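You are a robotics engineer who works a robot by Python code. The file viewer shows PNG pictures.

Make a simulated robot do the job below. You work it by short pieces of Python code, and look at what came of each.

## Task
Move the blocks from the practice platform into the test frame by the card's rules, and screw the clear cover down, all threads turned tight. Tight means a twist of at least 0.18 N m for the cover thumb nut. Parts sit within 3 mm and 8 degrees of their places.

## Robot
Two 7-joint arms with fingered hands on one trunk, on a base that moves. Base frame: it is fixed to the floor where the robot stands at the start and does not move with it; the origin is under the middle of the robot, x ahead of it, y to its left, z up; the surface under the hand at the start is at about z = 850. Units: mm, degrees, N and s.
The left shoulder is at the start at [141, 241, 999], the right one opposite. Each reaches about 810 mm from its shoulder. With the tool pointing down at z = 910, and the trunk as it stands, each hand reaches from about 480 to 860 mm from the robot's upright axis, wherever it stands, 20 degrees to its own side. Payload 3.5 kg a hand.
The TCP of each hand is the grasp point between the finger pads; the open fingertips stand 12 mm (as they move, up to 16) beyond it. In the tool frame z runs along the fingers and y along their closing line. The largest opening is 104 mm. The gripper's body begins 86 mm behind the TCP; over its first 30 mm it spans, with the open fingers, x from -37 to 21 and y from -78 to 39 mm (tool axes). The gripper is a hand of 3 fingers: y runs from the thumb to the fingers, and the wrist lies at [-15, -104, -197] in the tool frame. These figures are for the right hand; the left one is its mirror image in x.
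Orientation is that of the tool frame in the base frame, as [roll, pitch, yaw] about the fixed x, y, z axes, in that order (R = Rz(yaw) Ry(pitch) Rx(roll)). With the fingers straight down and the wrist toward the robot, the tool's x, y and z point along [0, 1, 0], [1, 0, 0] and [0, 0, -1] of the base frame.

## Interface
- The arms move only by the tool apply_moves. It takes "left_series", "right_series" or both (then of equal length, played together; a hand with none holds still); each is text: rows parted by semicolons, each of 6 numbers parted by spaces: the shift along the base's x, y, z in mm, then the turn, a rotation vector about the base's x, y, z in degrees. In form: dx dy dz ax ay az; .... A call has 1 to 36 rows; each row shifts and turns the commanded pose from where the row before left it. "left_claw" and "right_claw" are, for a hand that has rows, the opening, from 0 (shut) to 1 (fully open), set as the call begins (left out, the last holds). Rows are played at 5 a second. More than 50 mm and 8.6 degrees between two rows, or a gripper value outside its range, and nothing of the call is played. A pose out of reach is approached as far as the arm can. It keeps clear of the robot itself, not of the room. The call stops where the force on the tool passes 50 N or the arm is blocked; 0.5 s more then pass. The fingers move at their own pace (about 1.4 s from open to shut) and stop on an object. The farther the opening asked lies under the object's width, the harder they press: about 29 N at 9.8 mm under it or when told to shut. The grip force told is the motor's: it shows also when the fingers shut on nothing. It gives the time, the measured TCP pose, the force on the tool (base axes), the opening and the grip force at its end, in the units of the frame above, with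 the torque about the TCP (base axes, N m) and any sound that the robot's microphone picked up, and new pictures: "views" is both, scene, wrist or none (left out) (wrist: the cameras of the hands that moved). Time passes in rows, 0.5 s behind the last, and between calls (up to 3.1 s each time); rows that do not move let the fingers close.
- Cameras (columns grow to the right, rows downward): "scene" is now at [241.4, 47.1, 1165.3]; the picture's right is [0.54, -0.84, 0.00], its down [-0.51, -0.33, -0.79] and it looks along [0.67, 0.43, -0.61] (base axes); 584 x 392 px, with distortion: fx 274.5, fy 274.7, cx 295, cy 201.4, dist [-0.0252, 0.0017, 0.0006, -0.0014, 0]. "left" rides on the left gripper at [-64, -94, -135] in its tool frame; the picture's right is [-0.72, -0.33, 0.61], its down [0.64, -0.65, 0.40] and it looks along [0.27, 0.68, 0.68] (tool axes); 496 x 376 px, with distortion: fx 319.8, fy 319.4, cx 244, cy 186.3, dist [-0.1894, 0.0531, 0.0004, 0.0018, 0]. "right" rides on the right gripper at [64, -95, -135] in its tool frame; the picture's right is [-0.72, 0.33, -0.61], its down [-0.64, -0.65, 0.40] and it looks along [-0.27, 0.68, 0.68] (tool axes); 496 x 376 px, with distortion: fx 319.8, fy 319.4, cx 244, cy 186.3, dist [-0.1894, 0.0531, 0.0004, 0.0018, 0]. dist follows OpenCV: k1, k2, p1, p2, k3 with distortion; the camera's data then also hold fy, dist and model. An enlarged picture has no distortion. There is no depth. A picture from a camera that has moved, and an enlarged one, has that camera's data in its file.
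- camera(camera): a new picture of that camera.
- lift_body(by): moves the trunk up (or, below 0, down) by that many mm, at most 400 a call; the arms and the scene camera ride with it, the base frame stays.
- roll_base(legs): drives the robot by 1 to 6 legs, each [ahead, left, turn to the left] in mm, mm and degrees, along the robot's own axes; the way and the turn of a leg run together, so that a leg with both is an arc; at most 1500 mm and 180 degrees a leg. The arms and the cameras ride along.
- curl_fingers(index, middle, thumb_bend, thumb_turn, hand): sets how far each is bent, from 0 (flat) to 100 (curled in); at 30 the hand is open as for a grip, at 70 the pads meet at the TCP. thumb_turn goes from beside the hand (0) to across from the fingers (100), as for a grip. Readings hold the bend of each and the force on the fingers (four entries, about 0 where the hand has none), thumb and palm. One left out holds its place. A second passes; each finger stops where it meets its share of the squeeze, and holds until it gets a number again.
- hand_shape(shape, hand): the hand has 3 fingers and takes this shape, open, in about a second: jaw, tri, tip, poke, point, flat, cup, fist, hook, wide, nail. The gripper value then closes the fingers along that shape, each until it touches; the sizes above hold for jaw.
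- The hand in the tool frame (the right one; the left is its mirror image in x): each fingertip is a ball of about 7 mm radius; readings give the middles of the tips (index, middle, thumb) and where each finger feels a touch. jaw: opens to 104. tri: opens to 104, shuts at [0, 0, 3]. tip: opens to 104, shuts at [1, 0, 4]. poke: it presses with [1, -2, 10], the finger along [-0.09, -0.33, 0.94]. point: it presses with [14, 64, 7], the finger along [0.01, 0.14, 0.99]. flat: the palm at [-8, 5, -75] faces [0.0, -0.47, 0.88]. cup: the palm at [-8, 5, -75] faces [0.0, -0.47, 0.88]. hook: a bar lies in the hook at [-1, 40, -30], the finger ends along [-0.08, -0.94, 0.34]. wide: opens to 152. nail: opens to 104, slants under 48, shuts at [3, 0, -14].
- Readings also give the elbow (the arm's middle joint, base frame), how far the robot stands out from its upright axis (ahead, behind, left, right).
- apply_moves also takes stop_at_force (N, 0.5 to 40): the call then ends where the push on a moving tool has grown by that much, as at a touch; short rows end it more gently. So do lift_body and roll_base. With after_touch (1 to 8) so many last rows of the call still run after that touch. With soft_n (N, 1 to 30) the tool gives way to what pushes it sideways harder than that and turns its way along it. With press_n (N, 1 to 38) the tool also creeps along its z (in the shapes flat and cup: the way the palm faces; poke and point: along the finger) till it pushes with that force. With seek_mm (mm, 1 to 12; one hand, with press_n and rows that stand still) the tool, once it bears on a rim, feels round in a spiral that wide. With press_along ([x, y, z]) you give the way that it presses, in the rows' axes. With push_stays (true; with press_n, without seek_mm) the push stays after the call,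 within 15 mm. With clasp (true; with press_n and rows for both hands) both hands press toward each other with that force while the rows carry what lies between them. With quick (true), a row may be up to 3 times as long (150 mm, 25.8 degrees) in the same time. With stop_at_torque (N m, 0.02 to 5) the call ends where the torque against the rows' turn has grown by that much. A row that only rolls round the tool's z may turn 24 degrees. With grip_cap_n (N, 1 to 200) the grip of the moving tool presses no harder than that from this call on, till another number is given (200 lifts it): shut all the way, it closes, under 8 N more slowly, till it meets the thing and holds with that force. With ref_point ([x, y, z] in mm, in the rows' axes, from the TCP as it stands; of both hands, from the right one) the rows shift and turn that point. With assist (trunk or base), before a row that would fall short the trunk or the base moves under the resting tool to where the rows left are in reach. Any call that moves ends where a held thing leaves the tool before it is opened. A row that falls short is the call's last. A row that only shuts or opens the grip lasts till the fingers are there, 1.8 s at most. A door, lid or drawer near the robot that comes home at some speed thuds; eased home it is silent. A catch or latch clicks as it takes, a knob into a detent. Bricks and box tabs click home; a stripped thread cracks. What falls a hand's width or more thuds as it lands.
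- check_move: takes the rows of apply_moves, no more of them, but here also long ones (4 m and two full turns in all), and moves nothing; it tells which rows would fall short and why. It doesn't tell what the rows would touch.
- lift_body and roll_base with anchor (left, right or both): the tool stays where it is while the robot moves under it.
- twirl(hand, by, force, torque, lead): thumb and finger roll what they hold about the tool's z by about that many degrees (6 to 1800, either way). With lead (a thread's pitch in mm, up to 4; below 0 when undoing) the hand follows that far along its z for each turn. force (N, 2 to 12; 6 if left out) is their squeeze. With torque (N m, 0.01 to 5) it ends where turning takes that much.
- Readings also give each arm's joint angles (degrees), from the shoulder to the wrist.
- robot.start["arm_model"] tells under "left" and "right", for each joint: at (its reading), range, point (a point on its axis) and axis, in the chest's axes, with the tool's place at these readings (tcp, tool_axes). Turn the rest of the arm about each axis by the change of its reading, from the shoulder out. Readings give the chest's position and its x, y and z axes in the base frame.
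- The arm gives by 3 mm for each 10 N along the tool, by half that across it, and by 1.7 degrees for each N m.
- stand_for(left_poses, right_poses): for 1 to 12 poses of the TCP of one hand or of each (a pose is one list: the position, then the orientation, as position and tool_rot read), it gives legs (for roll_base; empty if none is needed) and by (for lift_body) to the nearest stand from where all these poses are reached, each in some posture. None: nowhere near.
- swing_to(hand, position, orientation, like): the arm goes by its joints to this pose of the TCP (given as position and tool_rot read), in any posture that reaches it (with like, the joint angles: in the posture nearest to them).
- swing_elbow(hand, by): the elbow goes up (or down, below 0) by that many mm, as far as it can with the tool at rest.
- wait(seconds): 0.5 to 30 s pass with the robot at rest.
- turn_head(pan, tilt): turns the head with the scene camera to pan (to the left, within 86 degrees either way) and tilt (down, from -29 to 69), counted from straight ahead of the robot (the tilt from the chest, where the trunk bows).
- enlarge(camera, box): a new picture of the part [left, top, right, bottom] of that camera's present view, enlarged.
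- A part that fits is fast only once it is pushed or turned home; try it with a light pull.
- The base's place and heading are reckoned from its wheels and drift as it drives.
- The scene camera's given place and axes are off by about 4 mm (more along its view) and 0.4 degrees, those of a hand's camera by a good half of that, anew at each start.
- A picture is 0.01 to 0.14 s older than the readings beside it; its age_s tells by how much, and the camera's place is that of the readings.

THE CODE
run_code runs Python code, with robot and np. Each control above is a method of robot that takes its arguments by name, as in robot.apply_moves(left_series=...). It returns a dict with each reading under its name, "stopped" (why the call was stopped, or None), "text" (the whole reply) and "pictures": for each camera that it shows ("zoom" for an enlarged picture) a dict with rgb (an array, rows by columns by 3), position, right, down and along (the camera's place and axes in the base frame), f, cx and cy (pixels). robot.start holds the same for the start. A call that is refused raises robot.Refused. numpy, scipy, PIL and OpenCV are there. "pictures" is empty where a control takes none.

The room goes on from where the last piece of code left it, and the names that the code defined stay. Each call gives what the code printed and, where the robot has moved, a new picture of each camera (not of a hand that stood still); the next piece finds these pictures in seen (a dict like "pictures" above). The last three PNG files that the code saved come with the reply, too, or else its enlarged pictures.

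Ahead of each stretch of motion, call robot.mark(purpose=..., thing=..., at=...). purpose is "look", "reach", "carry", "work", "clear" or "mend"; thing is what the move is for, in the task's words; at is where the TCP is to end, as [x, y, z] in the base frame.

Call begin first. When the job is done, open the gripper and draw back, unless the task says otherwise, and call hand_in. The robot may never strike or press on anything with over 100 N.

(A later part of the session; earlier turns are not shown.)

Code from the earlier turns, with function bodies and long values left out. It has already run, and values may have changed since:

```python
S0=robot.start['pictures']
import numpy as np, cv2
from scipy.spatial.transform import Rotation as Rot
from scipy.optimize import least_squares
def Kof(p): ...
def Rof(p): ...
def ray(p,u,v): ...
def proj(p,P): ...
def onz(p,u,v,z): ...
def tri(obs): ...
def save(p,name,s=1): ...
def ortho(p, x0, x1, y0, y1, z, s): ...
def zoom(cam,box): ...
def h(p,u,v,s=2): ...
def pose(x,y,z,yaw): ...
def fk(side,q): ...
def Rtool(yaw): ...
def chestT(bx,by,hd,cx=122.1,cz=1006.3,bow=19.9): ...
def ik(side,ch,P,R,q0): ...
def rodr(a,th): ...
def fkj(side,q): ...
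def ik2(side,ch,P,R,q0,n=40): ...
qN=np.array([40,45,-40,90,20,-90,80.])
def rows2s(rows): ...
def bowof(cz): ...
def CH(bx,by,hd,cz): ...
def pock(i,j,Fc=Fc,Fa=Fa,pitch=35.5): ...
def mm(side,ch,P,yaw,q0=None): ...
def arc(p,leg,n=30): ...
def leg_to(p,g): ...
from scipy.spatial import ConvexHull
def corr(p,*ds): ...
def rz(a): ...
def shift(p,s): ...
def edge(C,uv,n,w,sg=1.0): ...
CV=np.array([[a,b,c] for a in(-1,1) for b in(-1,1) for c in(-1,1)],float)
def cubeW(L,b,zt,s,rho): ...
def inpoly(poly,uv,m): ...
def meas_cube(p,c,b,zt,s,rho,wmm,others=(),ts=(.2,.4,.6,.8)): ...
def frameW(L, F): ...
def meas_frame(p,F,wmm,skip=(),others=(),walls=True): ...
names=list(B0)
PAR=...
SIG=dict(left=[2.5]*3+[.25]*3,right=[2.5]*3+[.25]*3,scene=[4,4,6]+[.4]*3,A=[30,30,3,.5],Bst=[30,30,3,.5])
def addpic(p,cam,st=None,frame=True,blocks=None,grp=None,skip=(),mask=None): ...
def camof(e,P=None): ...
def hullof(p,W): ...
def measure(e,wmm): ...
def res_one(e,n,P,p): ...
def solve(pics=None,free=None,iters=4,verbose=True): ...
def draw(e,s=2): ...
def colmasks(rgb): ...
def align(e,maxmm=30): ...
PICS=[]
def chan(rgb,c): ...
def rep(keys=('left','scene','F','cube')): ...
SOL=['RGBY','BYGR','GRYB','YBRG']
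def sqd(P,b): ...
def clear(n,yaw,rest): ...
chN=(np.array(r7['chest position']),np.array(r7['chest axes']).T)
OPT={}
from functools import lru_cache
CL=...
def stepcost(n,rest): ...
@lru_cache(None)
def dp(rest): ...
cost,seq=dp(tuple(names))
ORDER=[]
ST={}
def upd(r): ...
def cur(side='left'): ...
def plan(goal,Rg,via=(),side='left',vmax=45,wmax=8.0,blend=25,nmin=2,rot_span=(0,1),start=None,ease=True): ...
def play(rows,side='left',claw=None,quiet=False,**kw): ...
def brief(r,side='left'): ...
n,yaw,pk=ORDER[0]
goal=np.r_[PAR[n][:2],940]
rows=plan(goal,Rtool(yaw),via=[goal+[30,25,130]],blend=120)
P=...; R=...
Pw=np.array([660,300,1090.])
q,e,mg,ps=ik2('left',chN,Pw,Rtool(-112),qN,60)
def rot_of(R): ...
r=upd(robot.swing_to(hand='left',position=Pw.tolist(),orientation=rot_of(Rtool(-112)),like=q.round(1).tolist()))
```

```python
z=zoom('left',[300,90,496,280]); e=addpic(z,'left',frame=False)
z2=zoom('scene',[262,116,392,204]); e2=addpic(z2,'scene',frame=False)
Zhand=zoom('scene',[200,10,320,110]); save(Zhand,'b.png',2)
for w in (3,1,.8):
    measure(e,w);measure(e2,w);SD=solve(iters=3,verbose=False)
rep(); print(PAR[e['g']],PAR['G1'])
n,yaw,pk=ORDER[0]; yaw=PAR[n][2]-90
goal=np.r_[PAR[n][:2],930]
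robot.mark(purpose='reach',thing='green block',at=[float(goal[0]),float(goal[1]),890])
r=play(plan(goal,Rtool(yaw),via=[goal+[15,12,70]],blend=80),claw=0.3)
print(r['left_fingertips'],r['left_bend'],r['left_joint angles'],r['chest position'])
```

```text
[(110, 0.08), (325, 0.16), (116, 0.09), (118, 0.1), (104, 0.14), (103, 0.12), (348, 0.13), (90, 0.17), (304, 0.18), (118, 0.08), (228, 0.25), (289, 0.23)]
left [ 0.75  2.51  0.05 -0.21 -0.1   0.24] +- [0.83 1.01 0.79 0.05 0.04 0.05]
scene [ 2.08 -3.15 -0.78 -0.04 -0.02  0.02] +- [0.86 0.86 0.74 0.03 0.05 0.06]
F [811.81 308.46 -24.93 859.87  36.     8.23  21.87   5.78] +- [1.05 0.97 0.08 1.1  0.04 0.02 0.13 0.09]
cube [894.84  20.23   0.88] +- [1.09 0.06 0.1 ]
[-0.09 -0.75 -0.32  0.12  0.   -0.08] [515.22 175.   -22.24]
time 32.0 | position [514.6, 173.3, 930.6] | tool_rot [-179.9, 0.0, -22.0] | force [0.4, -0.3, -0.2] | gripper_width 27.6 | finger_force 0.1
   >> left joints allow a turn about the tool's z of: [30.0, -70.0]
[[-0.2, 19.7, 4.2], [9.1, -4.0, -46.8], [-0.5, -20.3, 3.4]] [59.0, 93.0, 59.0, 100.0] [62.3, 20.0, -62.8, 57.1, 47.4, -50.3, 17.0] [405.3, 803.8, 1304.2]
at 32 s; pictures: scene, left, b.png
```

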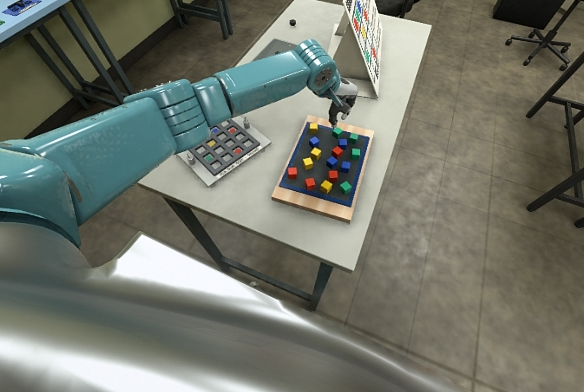

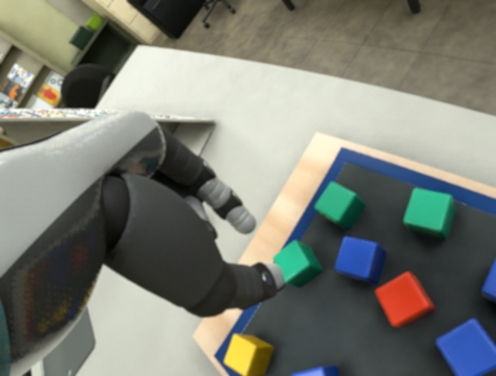

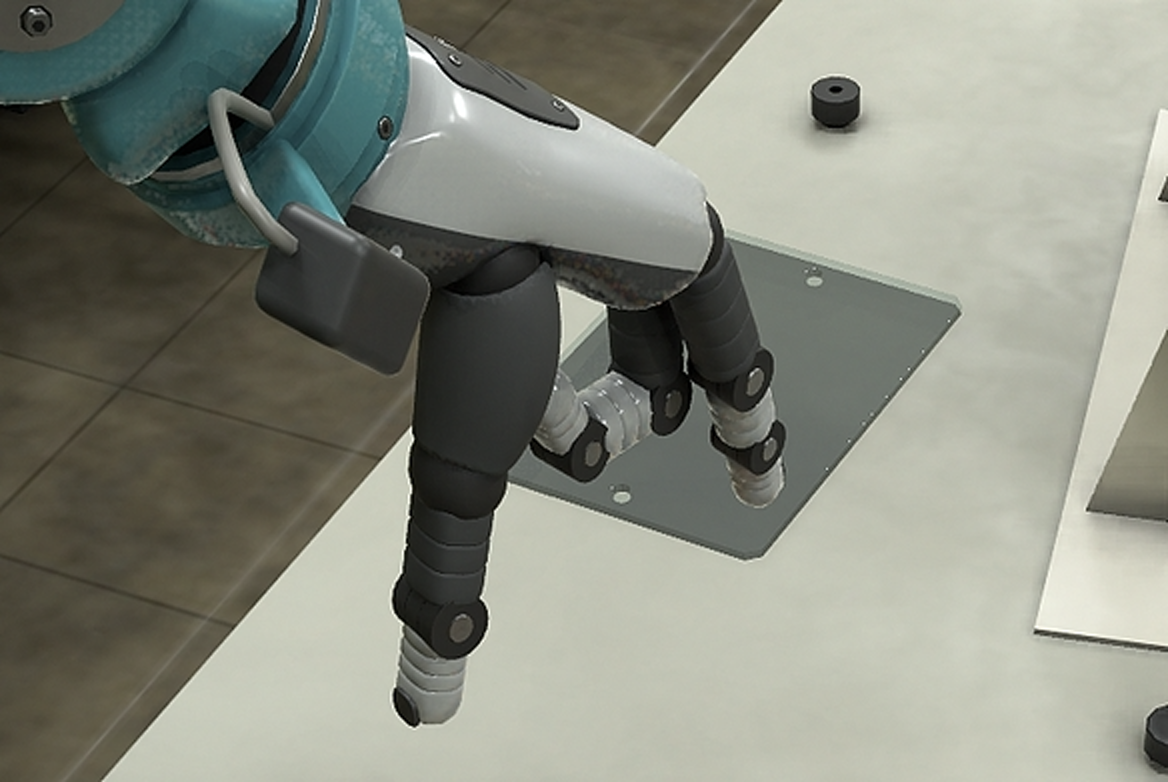

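```python
def tipsW(side='left'):
    P,R=cur(side); return P+np.array(ST[side+'_fingertips'])@R.T
def handmask(p,side='left'):
    P,R=cur(side);t=np.array(ST[side+'_fingertips']);out=[]
    for tip,base in((t[0],[0,45,-55]),(t[2],[0,-40,-60])):
        pts=[tip+d*8.5 for d in CV]+[np.array(base)+d*15 for d in CV]
        out.append(hullof(p,P+np.array(pts)@R.T))
    return out
z=zoom('left',[215,150,496,376]); e=addpic(z,'left',frame=False); e['mask']=handmask(camof(e))
for g in ('g7l','g0l','g3l','g6l','g7s','g0s','g3s','g5s','g6s','g0r'): SIG[g]=[1]*3+[.15]*3
for w in (3,1,.8):
    measure(e,w);SD=solve(iters=3,verbose=False)
rep(); 
for k in PAR:
    if k[0] in 'gp' : print(k,PAR[k])
print(PAR['G1'])
save(draw(e),'a.png')
zt_=zoom('left',[205,190,335,300]); p=corr(zt_,PAR['left']); im=cv2.resize(zt_['rgb'],None,fx=2,fy=2,interpolation=cv2.INTER_CUBIC)
def ball(im,p,X,rad,col,s=2):
    v=X-p['position'];v/=np.linalg.norm(v);a=np.cross(v,[0,0,1.]);a/=np.linalg.norm(a);b=np.cross(v,a);t=np.linspace(0,6.283,40)[:,None]
    cv2.polylines(im,[((proj(p,X+rad*(a*np.cos(t)+b*np.sin(t)))+.5)*s-.5).round().astype(np.int32)],True,col,1)
for X in tipsW()[[0,2]]: ball(im,p,X,6.2,(255,0,255)); ball(im,zt_,X,6.2,(0,255,255))
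save(im,'b.png')
zs=zoom('scene',[305,90,375,150]); im=cv2.resize(zs['rgb'],None,fx=2,fy=2,interpolation=cv2.INTER_CUBIC)
for X in tipsW()[[0,2]]: ball(im,corr(zs,PAR['scene']),X,6.2,(255,0,255))
save(im,'c.png')
```

```text
[(325, 0.14), (116, 0.08), (118, 0.08), (104, 0.13), (103, 0.08), (348, 0.14), (90, 0.16), (304, 0.17), (118, 0.06), (228, 0.22), (289, 0.2), (114, 0.24)]
left [ 1.74  1.79  0.03  0.01 -0.08  0.19] +- [1.46 1.38 1.4  0.07 0.06 0.08]
scene [ 2.2  -2.87 -0.97 -0.02  0.    0.13] +- [1.3  1.38 1.43 0.05 0.07 0.08]
F [809.93 307.9  -25.04 860.03  35.99   8.23  21.92   5.81] +- [1.5  1.49 0.1  1.62 0.04 0.02 0.14 0.09]
cube [894.85  20.27   0.93] +- [1.61 0.06 0.1 ]
g7s [-0.45 -0.17  0.17  0.    0.02 -0.03]
g7l [ 0.97  0.5   0.02 -0.16  0.09  0.1 ]
g0s [ 0.96  0.82 -0.1  -0.07  0.12  0.02]
g0l [-0.63  1.03  0.97 -0.12 -0.02  0.17]
g0r [ 0.04 -0.36 -0.19  0.04 -0.07 -0.04]
g3l [-0.14  0.59  0.32 -0.16 -0.07  0.1 ]
g3s [-0.15 -0.09  0.36 -0.04  0.05 -0.03]
g5s [ 0.82  0.91 -0.52  0.01  0.14 -0.  ]
g6s [ 0.41 -0.41 -0.35 -0.05  0.04  0.01]
g6l [ 0.16  0.57  0.12 -0.13  0.07  0.14]
p16 [-0.11 -0.47 -0.15  0.08 -0.   -0.04]
p17 [-0.09 -0.08  0.03  0.01 -0.03  0.  ]
p18 [ 0.11  0.32  0.07 -0.04 -0.    0.  ]
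[513.27 174.91 -22.51]
at 32 s; pictures: a.png, b.png, c.png
```

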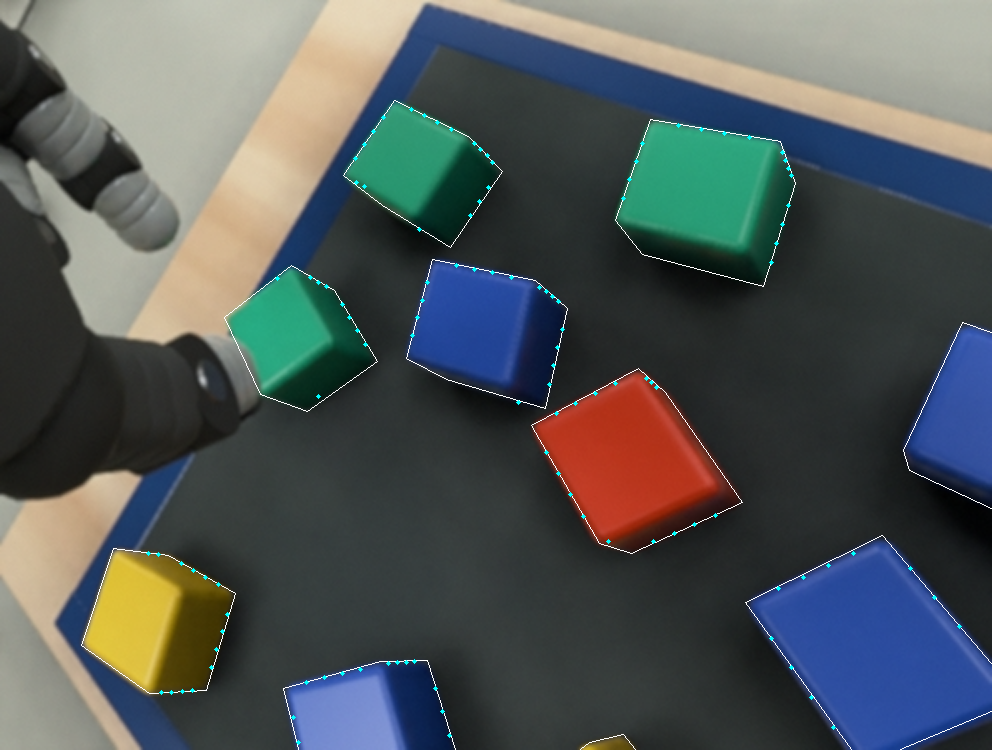

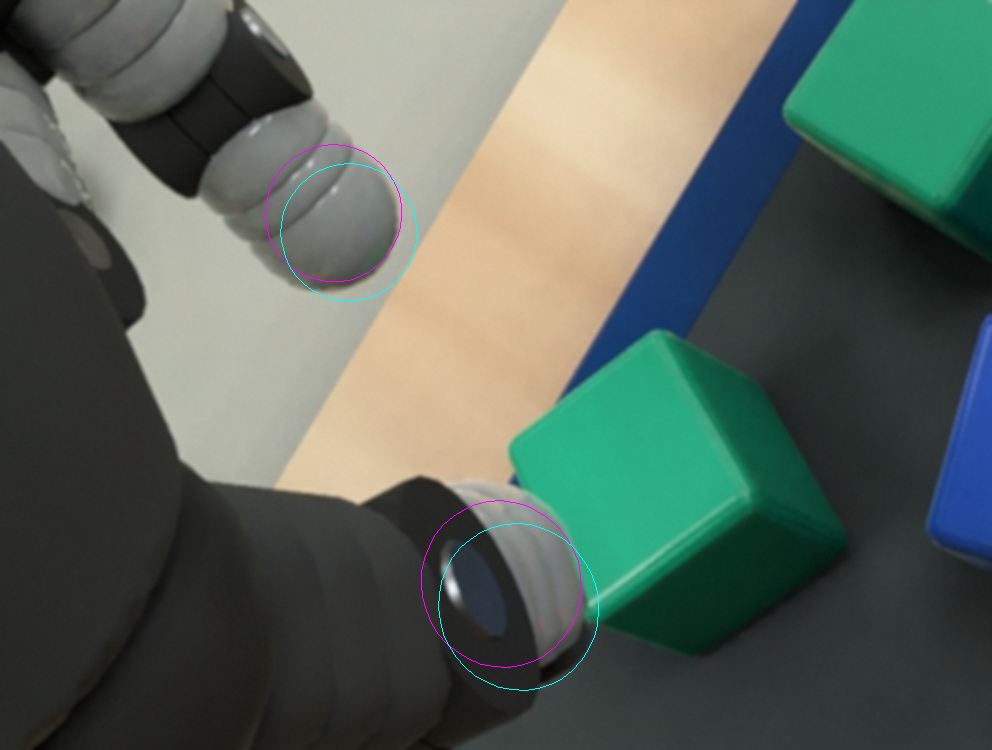

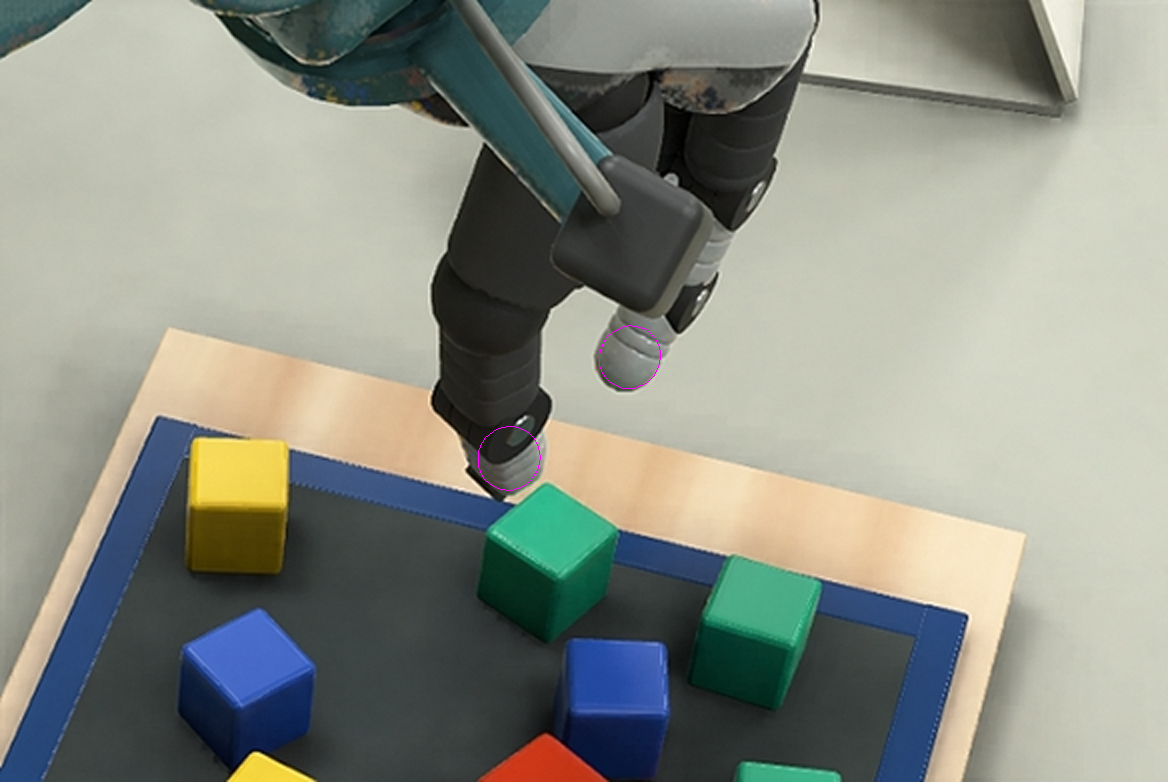

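```python
LIN=[False]
def chan(rgb,c):
    a=(rgb/255.)**2.2 if LIN[0] else rgb.astype(float);R,G,B=a[...,0],a[...,1],a[...,2]
    x=dict(R=R-G,Y=(R+G)/2-B,G=G-R,B=B-R,L=(R+G+B)/3)[c]
    return x*dict(R=900,Y=900,G=1500,B=1500,L=500)[c] if LIN[0] else x*(0.75 if c=='L' else 1)
_measure=measure
def measure(e,w):
    LIN[0]=bool(e['cam']!='scene' and e['p']['position'][2]>1180); _measure(e,w); LIN[0]=False
for e_ in PICS: measure(e_,.8)
SD=solve(iters=3,verbose=False);rep()
n,_,pk=ORDER[0]; print(PAR[n])
ZG=893.5
def graspgoal(n,yaw,z=None):
    yaw=PAR[n][2]+90*round((yaw-PAR[n][2])/90); R=Rtool(yaw)
    return np.r_[PAR[n][:2],z or ZG]-R@np.array([-.35,-.3,0]),R
g,R=graspgoal(n,ORDER[0][1])
r=play(plan(g,R,via=[g+[0,0,20]],vmax=14,blend=10))
z=zoom('left',[205,190,335,300]);save(z,'a.png')
r=play([[0]*6],claw=0,grip_cap_n=8); print(r['left_fingertips'],r['left_finger forces'])
z=zoom('left',[205,190,335,300]);save(z,'b.png',2)
zs=zoom('scene',[305,100,375,160]);save(zs,'c.png',2)
```

```text
[(324, 0.19), (116, 0.08), (118, 0.08), (86, 0.05), (88, 0.05), (363, 0.07), (88, 0.08), (345, 0.08), (118, 0.06), (253, 0.19), (331, 0.11), (142, 0.27)]
left [ 1.52  1.63  0.16  0.   -0.06  0.17] +- [1.46 1.38 1.4  0.07 0.06 0.08]
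scene [ 2.16 -2.53 -1.08  0.    0.03  0.11] +- [1.29 1.37 1.42 0.05 0.07 0.08]
F [809.91 307.77 -24.99 860.01  36.     8.25  21.98   5.91] +- [1.5  1.49 0.1  1.62 0.04 0.02 0.15 0.1 ]
cube [894.83  20.57   1.23] +- [1.6  0.05 0.09]
[513.33 174.56 -22.28]
time 33.4 | position [514.2, 177.3, 893.5] | tool_rot [180.0, 0.1, -22.4] | force [0.3, -0.3, 0.7] | gripper_width 30.7 | finger_force 0.0
   >> left joints allow a turn about the tool's z of: [20.0, -60.0]
time 34.5 | position [514.1, 177.2, 893.9] | tool_rot [180.0, 0.0, -22.4] | force [-0.2, -0.1, -0.6] | gripper_width 16.4 | finger_force 8.1
   >> left joints allow a turn about the tool's z of: [20.0, -60.0]
[[-1.3, 13.5, 3.9], [9.1, -3.0, -48.7], [0.2, -18.5, 3.5]] [5.2, 0.1, 0.0, 0.0, 5.2, 0.0]
at 34 s; pictures: scene, left, a.png, b.png, c.png
```

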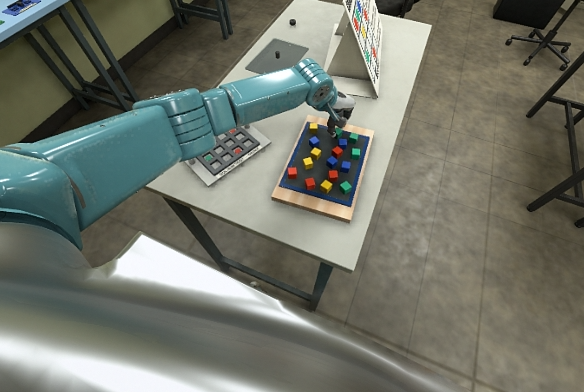

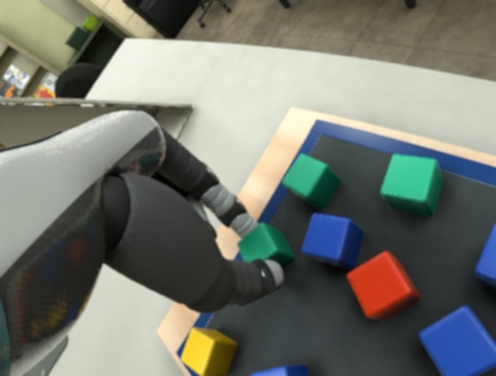

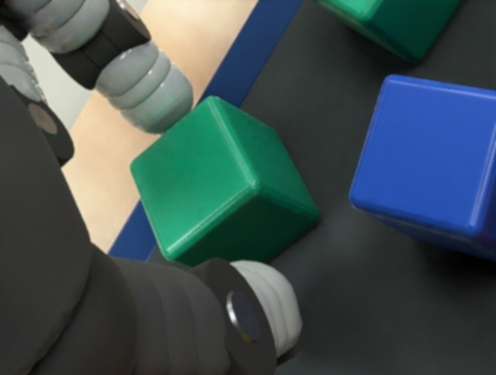

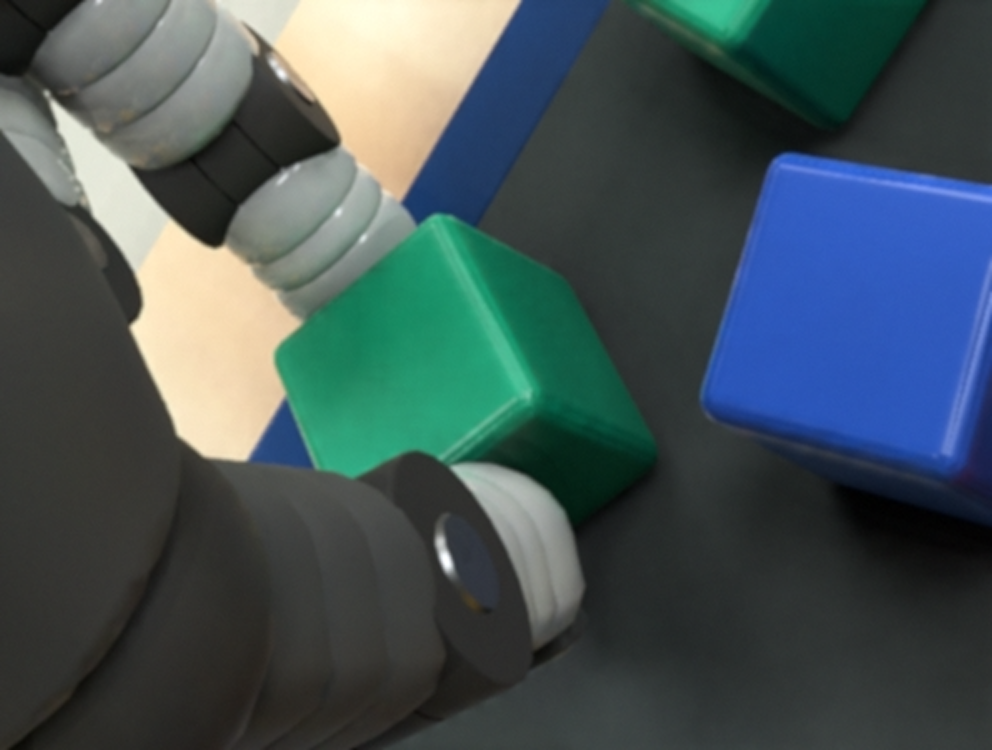

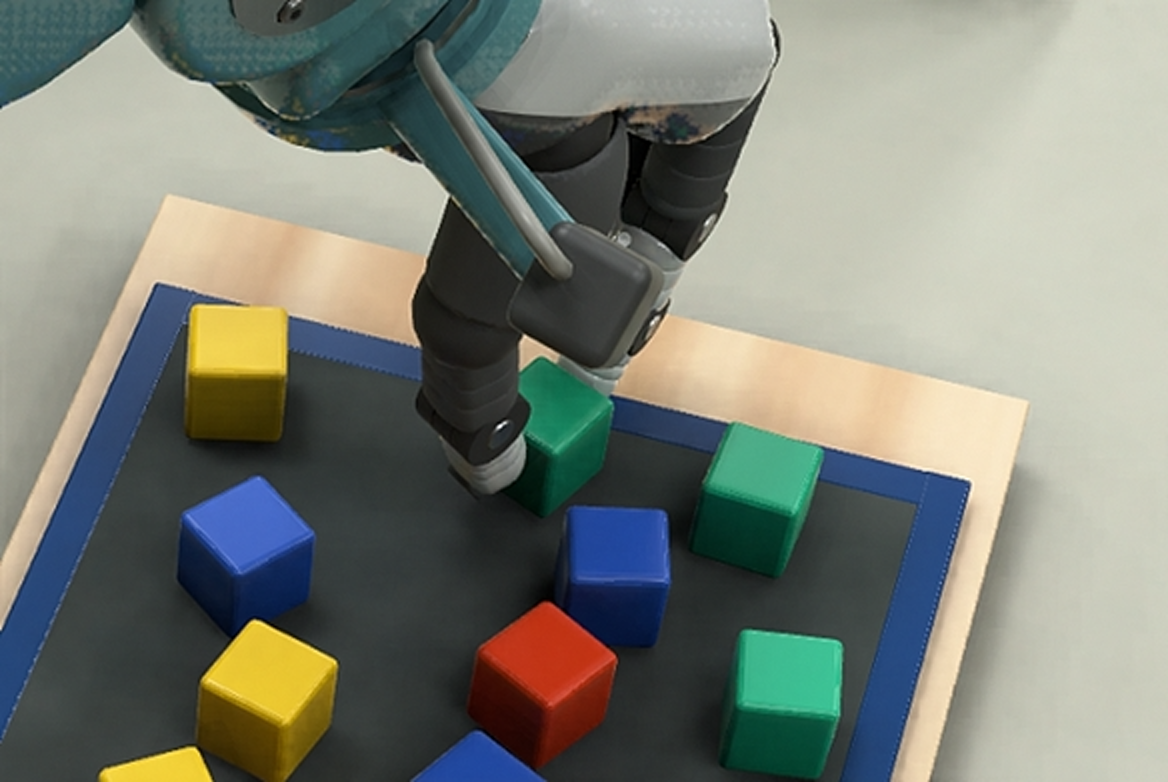

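```python
c=robot.camera(camera='left'); print(c['text'],list(c.keys()))
def mount(side):
    p=S0[side];P=np.array(robot.start[side+'_position']);R=Rot.from_euler('xyz',robot.start[side+'_tool_rot'],degrees=True).as_matrix()
    return R.T@(p['position']-P),Rof(p)@R
MNT={s:mount(s) for s in('left','right')};print(MNT['left'])
def tcp_of(p,side='left'):
    t,Rm=MNT[side]; R=Rot.from_matrix(Rof(p).T@Rm).as_matrix(); return p['position']-R@t,R
for nm,p in [('way',PICS[-3]['p']),('pre',PICS[-1]['p']),('pre2',zt_),('closed',z),('seen',seen['left']),('now',c['pictures']['left'])]:
    P,R=tcp_of(p);print(nm,P,np.round(rot_of(R),2),p['age_s'])
```

```text
taken ['stopped', 'text', 'taken', 'pictures']
(array([ -65.6,  -93.8, -136.4]), array([[-0.72, -0.33,  0.61],
       [ 0.64, -0.65,  0.4 ],
       [ 0.27,  0.68,  0.68]]))
way [ 663.49  299.97 1088.38] [-179.87   -0.08  -22.  ] 0.024
pre [516.05 173.3  930.38] [-179.93    0.    -22.05] 0.04
pre2 [516.05 173.3  930.38] [-179.93    0.    -22.05] 0.04
closed [516.1  174.76 892.92] [180.    -0.01 -22.62] 0.028
seen [516.1  174.76 892.92] [180.    -0.01 -22.62] 0.028
now [516.1  174.76 892.92] [180.    -0.01 -22.62] 0.028
at 34 s; pictures: none, as the robot has not moved
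```

```python
print(c['taken'])
left_blocks=[n for n in names if n!='G1']
z=zoom('left',[215,150,496,376]); e=addpic(z,'left',frame=False,blocks=left_blocks); e['mask']=handmask(camof(e))+[hullof(camof(e),cubeW(CV,PAR['G1'],895,26,0))]
SIG[e['g']]=[3]*3+[.1]*3
for w in (3,1,.8):
    measure(e,w);SD=solve([e],free=[e['g']],iters=3,verbose=False)
print(PAR[e['g']],SD[e['g']],e['n'],e['rms'],'world shift',Rof(z).T@PAR[e['g']][:3])
zs=zoom('scene',[300,100,400,205]); e2=addpic(zs,'scene',frame=False,blocks=[n for n in left_blocks])
SIG[e2['g']]=[3]*3+[.1]*3
for w in (3,1,.8):
    measure(e2,w);SD=solve([e2],free=[e2['g']],iters=3,verbose=False)
print(PAR[e2['g']],e2['n'],e2['rms'])
print([ (x['p']['position'],x['p']['along']*100) for x in (PICS[0],PICS[17],e2)])
def fkW(st,side='left'):
    P,R,_,_=fkj(side,np.array(st[side+'_joint angles'])); A=np.array(st['chest axes']).T; return A@P+np.array(st['chest position']),A@R
print('fk',fkW(ST)[0],ST['left_position'],ST['left_joint angles'],ST['chest position'])
```

```text
[ 0.21  0.16 -0.19 -0.02 -0.06 -0.01] [0.27 0.24 0.18 0.08 0.09 0.06] 120 0.20654546579741317 world shift [ 0.03  0.31 -0.07]
[-0.47 -0.2   0.12 -0.    0.01 -0.02] 305 0.08983046617115438
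[(array([ 427.7,  724.2, 1441.9]), array([ 18.08, -46.63, -86.6 ])), (array([ 428.9,  724. , 1442.3]), array([ 18.01, -46.62, -86.62])), (array([ 428.9,  723.7, 1441.2]), array([ 18.01, -46.61, -86.62]))]
fk [513.57 176.35 893.9 ] [514.1, 177.2, 893.9] [60.9, 18.0, -65.4, 51.1, 48.9, -44.1, 14.9] [406.0, 803.4, 1303.4]
at 34 s; pictures: 076_zoom.png, 077_zoom.png
```

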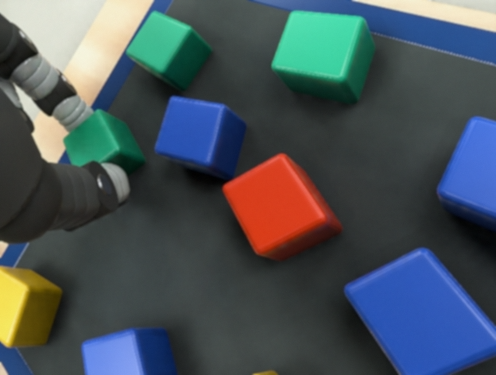

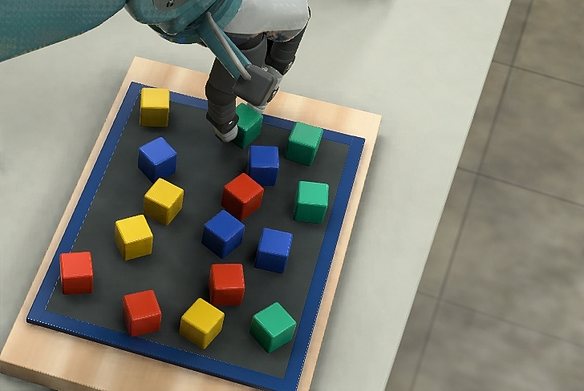

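```python
PICS.pop();PICS.pop()
for e_ in (e,e2): PAR[e_['g']]=np.zeros(6);SIG[e_['g']]=[.25]*3+[.04]*3;PICS.append(e_)
MNT['left']=(np.array([-64.3,-94.2,-135.6]),MNT['left'][1])
def true_pose(side='left'):
    p=robot.camera(camera=side)['pictures'][side]; return tcp_of(p,side)
CMD={'left':(np.array([513.44,175.85,893.7]),R.copy())}
CMD['left']=(CMD['left'][0],Rtool(-112.3))
def go(goal,Rg,via=(),side='left',claw=None,pre=0,post=0,quiet=False,kw={},**pk):
    # goal is a commanded pose
    rows=plan(goal,Rg,via,side,start=CMD[side],**pk)
    rows=np.vstack([np.zeros((pre,6)),rows,np.zeros((post,6))])
    r=play(rows,side,claw,quiet=quiet,**kw)
    CMD[side]=(np.array(goal,float),Rg) if r['stopped'] is None else cur(side)
    return r
BOX=[205,190,335,300]
THUMB=(np.array([(0,140),(130,320),(180,435),(215,455),(360,466),(410,446),(455,456),(510,458),(562,492),(592,570),(588,632),(530,680),(440,750),(0,750)])+.5)/2-.5
def inhand(z,c,t0,side='left',show=None,mask=THUMB):
    P,R=tcp_of(z,side);p=corr(z,PAR[side]);x=np.r_[t0,0,0,0.];x0=x.copy();sg=np.array([3,.8,.7,2,2,4]);s,rho=20.15,1.1
    W=lambda L,x: P+((L*(s/2-rho))@Rot.from_rotvec(x[3:],degrees=True).as_matrix().T+x[:3])@R.T
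    C=chan(z['rgb'],c);k=p['f']/((W(np.zeros((1,3)),x)[0]-p['position'])@p['along'])
    for wmm in (3,1.5,.8,.6):
        uv=proj(p,W(CV,x));hv=ConvexHull(uv).vertices;L=[];N=[]
        for i,j in zip(hv,np.roll(hv,-1)):
            d=uv[j]-uv[i];n=np.array([d[1],-d[0]])/np.linalg.norm(d)
            for t in np.linspace(.08,.92,12): L.append(CV[i]*(1-t)+CV[j]*t);N.append(n)
        L=np.array(L);N=np.array(N);kk=p['f']/((W(L,x)-p['position'])@p['along']);u0=proj(p,W(L,x))+N*(rho*kk)[:,None]
        m,g,ok,pr=edge(C,u0,N,wmm*k,1.5);ins=pr[:,:4].mean(1);out=pr[:,-4:].mean(1)
        ok&=(ins>12)&(out<ins*.4)&(g>1.2)&~inpoly(mask,u0,4)&~inpoly(mask,m,4)
        L,N,m,kk=L[ok],N[ok],m[ok],kk[ok]
        f=lambda x:(((proj(p,W(L,x))-m)*N).sum(1)/kk+rho)
        x=least_squares(lambda x:np.r_[np.arcsinh(f(x)/.3)*.8,(x-x0)/sg],x,loss='soft_l1').x
    if show:
        im=cv2.resize(z['rgb'],None,fx=2,fy=2,interpolation=cv2.INTER_CUBIC);uv=(proj(p,W(CV*(s/2)/(s/2-rho),x))+.5)*2-.5
        for i in range(8):
            for j in range(i):
                if np.abs(CV[i]-CV[j]).sum()==2: cv2.line(im,tuple(uv[i].round().astype(int)),tuple(uv[j].round().astype(int)),(255,255,255),1)
        for u,v in m: cv2.circle(im,(int(round(u*2+.5)),int(round(v*2+.5))),2,(0,255,255),-1)
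        for X in (P+np.array(ST[side+'_fingertips'])@R.T)[[0,2]]: ball(im,p,X,6.7,(255,0,255))
        save(im,show)
    return x,len(m),float(1.48*np.median(np.abs(f(x))))
def pocket(i,j): return frameW(np.array([[i,j,0,0,0,0,0.]]),PAR['F'])[0]
P,R=true_pose();print('true',P)
tp=np.array(ST['left_fingertips']);t0=np.array([(R.T@(np.r_[PAR['G1'][:2],0]-P))[0],(tp[0,1]+tp[2,1])/2,P[2]-(PAR['cube'][0]-10)]);print(t0)
x,nn,rms=inhand(zoom('left',BOX),'G',t0,show='a.png');print(x,nn,rms)
Rf=Rtool(PAR['F'][2]-90); pk=pocket(3,3)
goal=pk+[0,0,10+6+6]-Rf@x[:3]
robot.mark(purpose='carry',thing='green block to its pocket',at=(goal-[0,0,10]).round(1).tolist())
P0=CMD['left'][0]
r=go(goal,Rf,via=[np.r_[P0[:2],945],np.r_[goal[:2],945]],blend=35,vmax=40)
P,R=true_pose();print('true',P,np.round(rot_of(R),2),'cmd',goal)
x,nn,rms=inhand(zoom('left',BOX),'G',t0,show='b.png');print(x,nn,rms)
```

```text
true [514.75 174.9  893.72]
[-1.4 -2.5  8.9]
[-2.48 -2.49  7.79 -0.39 -0.85  0.43] 48 0.09954229660858245
time 37.3 | position [739.1, 277.9, 890.9] | tool_rot [179.7, -0.1, -24.9] | force [-0.1, 0.1, -0.5] | gripper_width 16.3 | finger_force 7.9
   >> left joints allow a turn about the tool's z of: [60.0, -150.0]
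true [741.35 277.88 890.89] [179.72  -0.2  -24.92] cmd [739.34 278.33 889.8 ]
[-2.38 -2.13  7.6  -0.25 -1.21  0.26] 48 0.06776674045959552
at 37 s; pictures: scene, left, a.png, b.png
```

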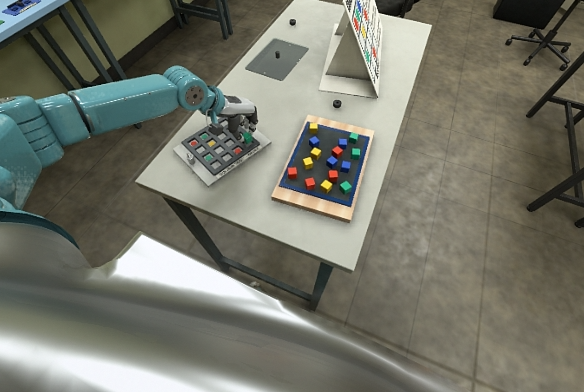

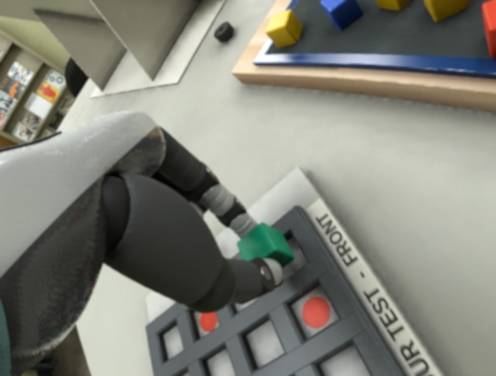

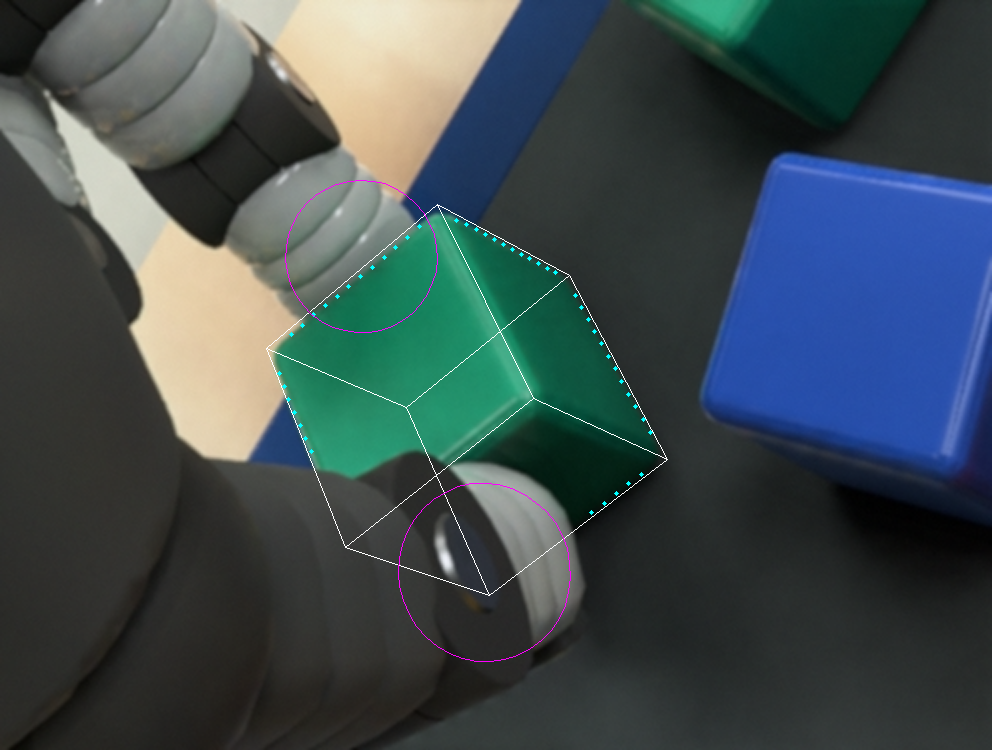

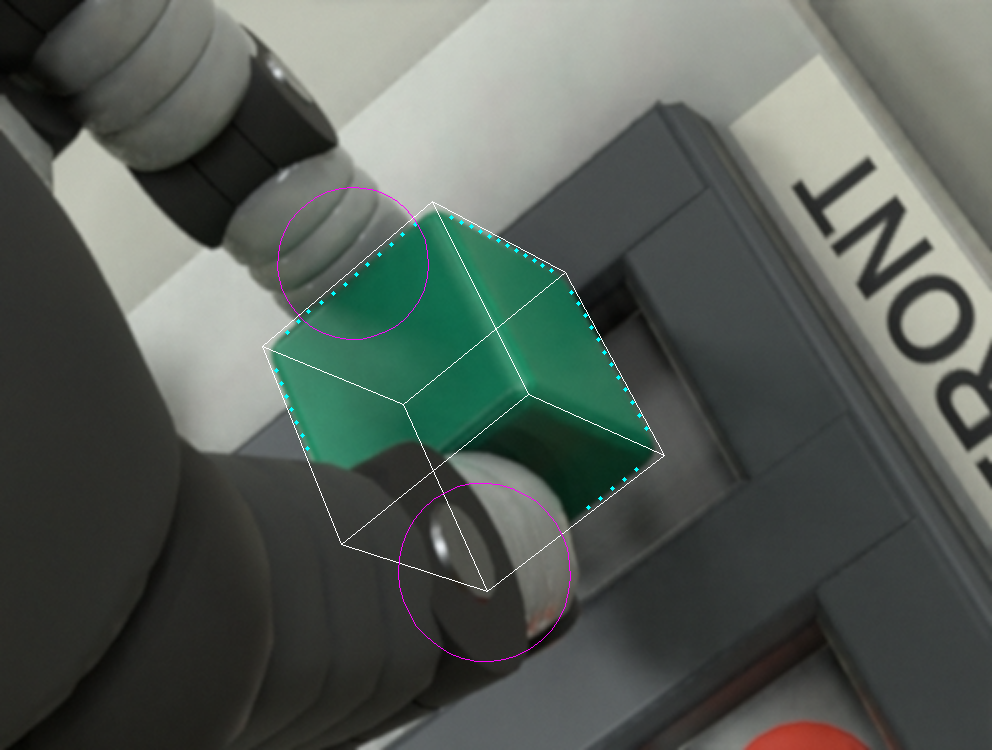

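```python
def heldhull(p,side='left',s=28):
    P,R=tcp_of(p,side) if p is not None else None; return hullof(p,P+(CV*s/2+[-1,-2,8])@R.T)
def handmask2(p,Pt,Rt):
    t=np.array(ST['left_fingertips']);out=[]
    for tip,base in((t[0],[0,45,-55]),(t[2],[0,-42,-55])):
        pts=[tip+d*8.5 for d in CV]+[np.array(base)+d*14 for d in CV]
        out.append(hullof(p,Pt+np.array(pts)@Rt.T))
    out.append(hullof(p,Pt+(CV*13+[-1,-2,8])@Rt.T))
    return out
z=zoom('left',[130,160,415,376]); e=addpic(z,'left',blocks=[]); e['mask']=handmask2(camof(e),*tcp_of(z))
for w in (3,1,.8):
    measure(e,w);SD=solve(iters=3,verbose=False)
rep();print(PAR[e['g']]);save(draw(e),'a.png')
x,nn,rms=inhand(zoom('left',BOX),'G',t0);print(x,nn,rms)
P,R=true_pose();Bc=P+R@x[:3];print('block',Bc,'pocket',pocket(3,3))
zs=zoom('scene',[205,112,275,172]);p=corr(zs,PAR['scene'],PAR[e2['g']]);im=cv2.resize(zs['rgb'],None,fx=2,fy=2,interpolation=cv2.INTER_CUBIC)
def wire(im,p,Wc,col=(255,255,255),s=2):
    uv=(proj(p,Wc)+.5)*s-.5
    for i in range(8):
        for j in range(i):
            if np.abs(CV[i]-CV[j]).sum()==2: cv2.line(im,tuple(uv[i].round().astype(int)),tuple(uv[j].round().astype(int)),col,1)
wire(im,p,Bc+(CV*10)@Rot.from_rotvec(x[3:],degrees=True).as_matrix().T@R.T)
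for ij in((3,3),(3,2),(3,1),(2,1)): wire(im,p,pocket(*ij)+(CV*[11,11,3]+[0,0,3])@rz(PAR['F'][2]).T,(255,0,255))
save(im,'b.png')
```

```text
[(86, 0.06), (88, 0.05), (363, 0.07), (88, 0.07), (345, 0.08), (118, 0.06), (253, 0.2), (331, 0.09), (142, 0.21), (120, 0.19), (305, 0.08), (17, 0.25)]
left [ 1.15  1.5   0.92  0.03 -0.08  0.19] +- [1.43 1.26 1.36 0.06 0.06 0.06]
scene [ 2.01 -3.09 -1.01  0.01  0.03  0.12] +- [1.26 1.34 1.41 0.04 0.06 0.06]
F [810.61 306.58 -25.01 859.46  36.05   8.26  22.     5.91] +- [1.34 1.32 0.07 1.56 0.03 0.02 0.15 0.1 ]
cube [894.37  20.65   1.3 ] +- [1.55 0.05 0.08]
[ 0.2  -0.31  0.11  0.03  0.01 -0.01]
[-2.08 -1.48  7.53 -0.43 -1.05  0.24] 48 0.057592145333204336
block [740.09 280.05 883.34] pocket [738.74 280.44 859.46]
at 37 s; pictures: a.png, b.png
```

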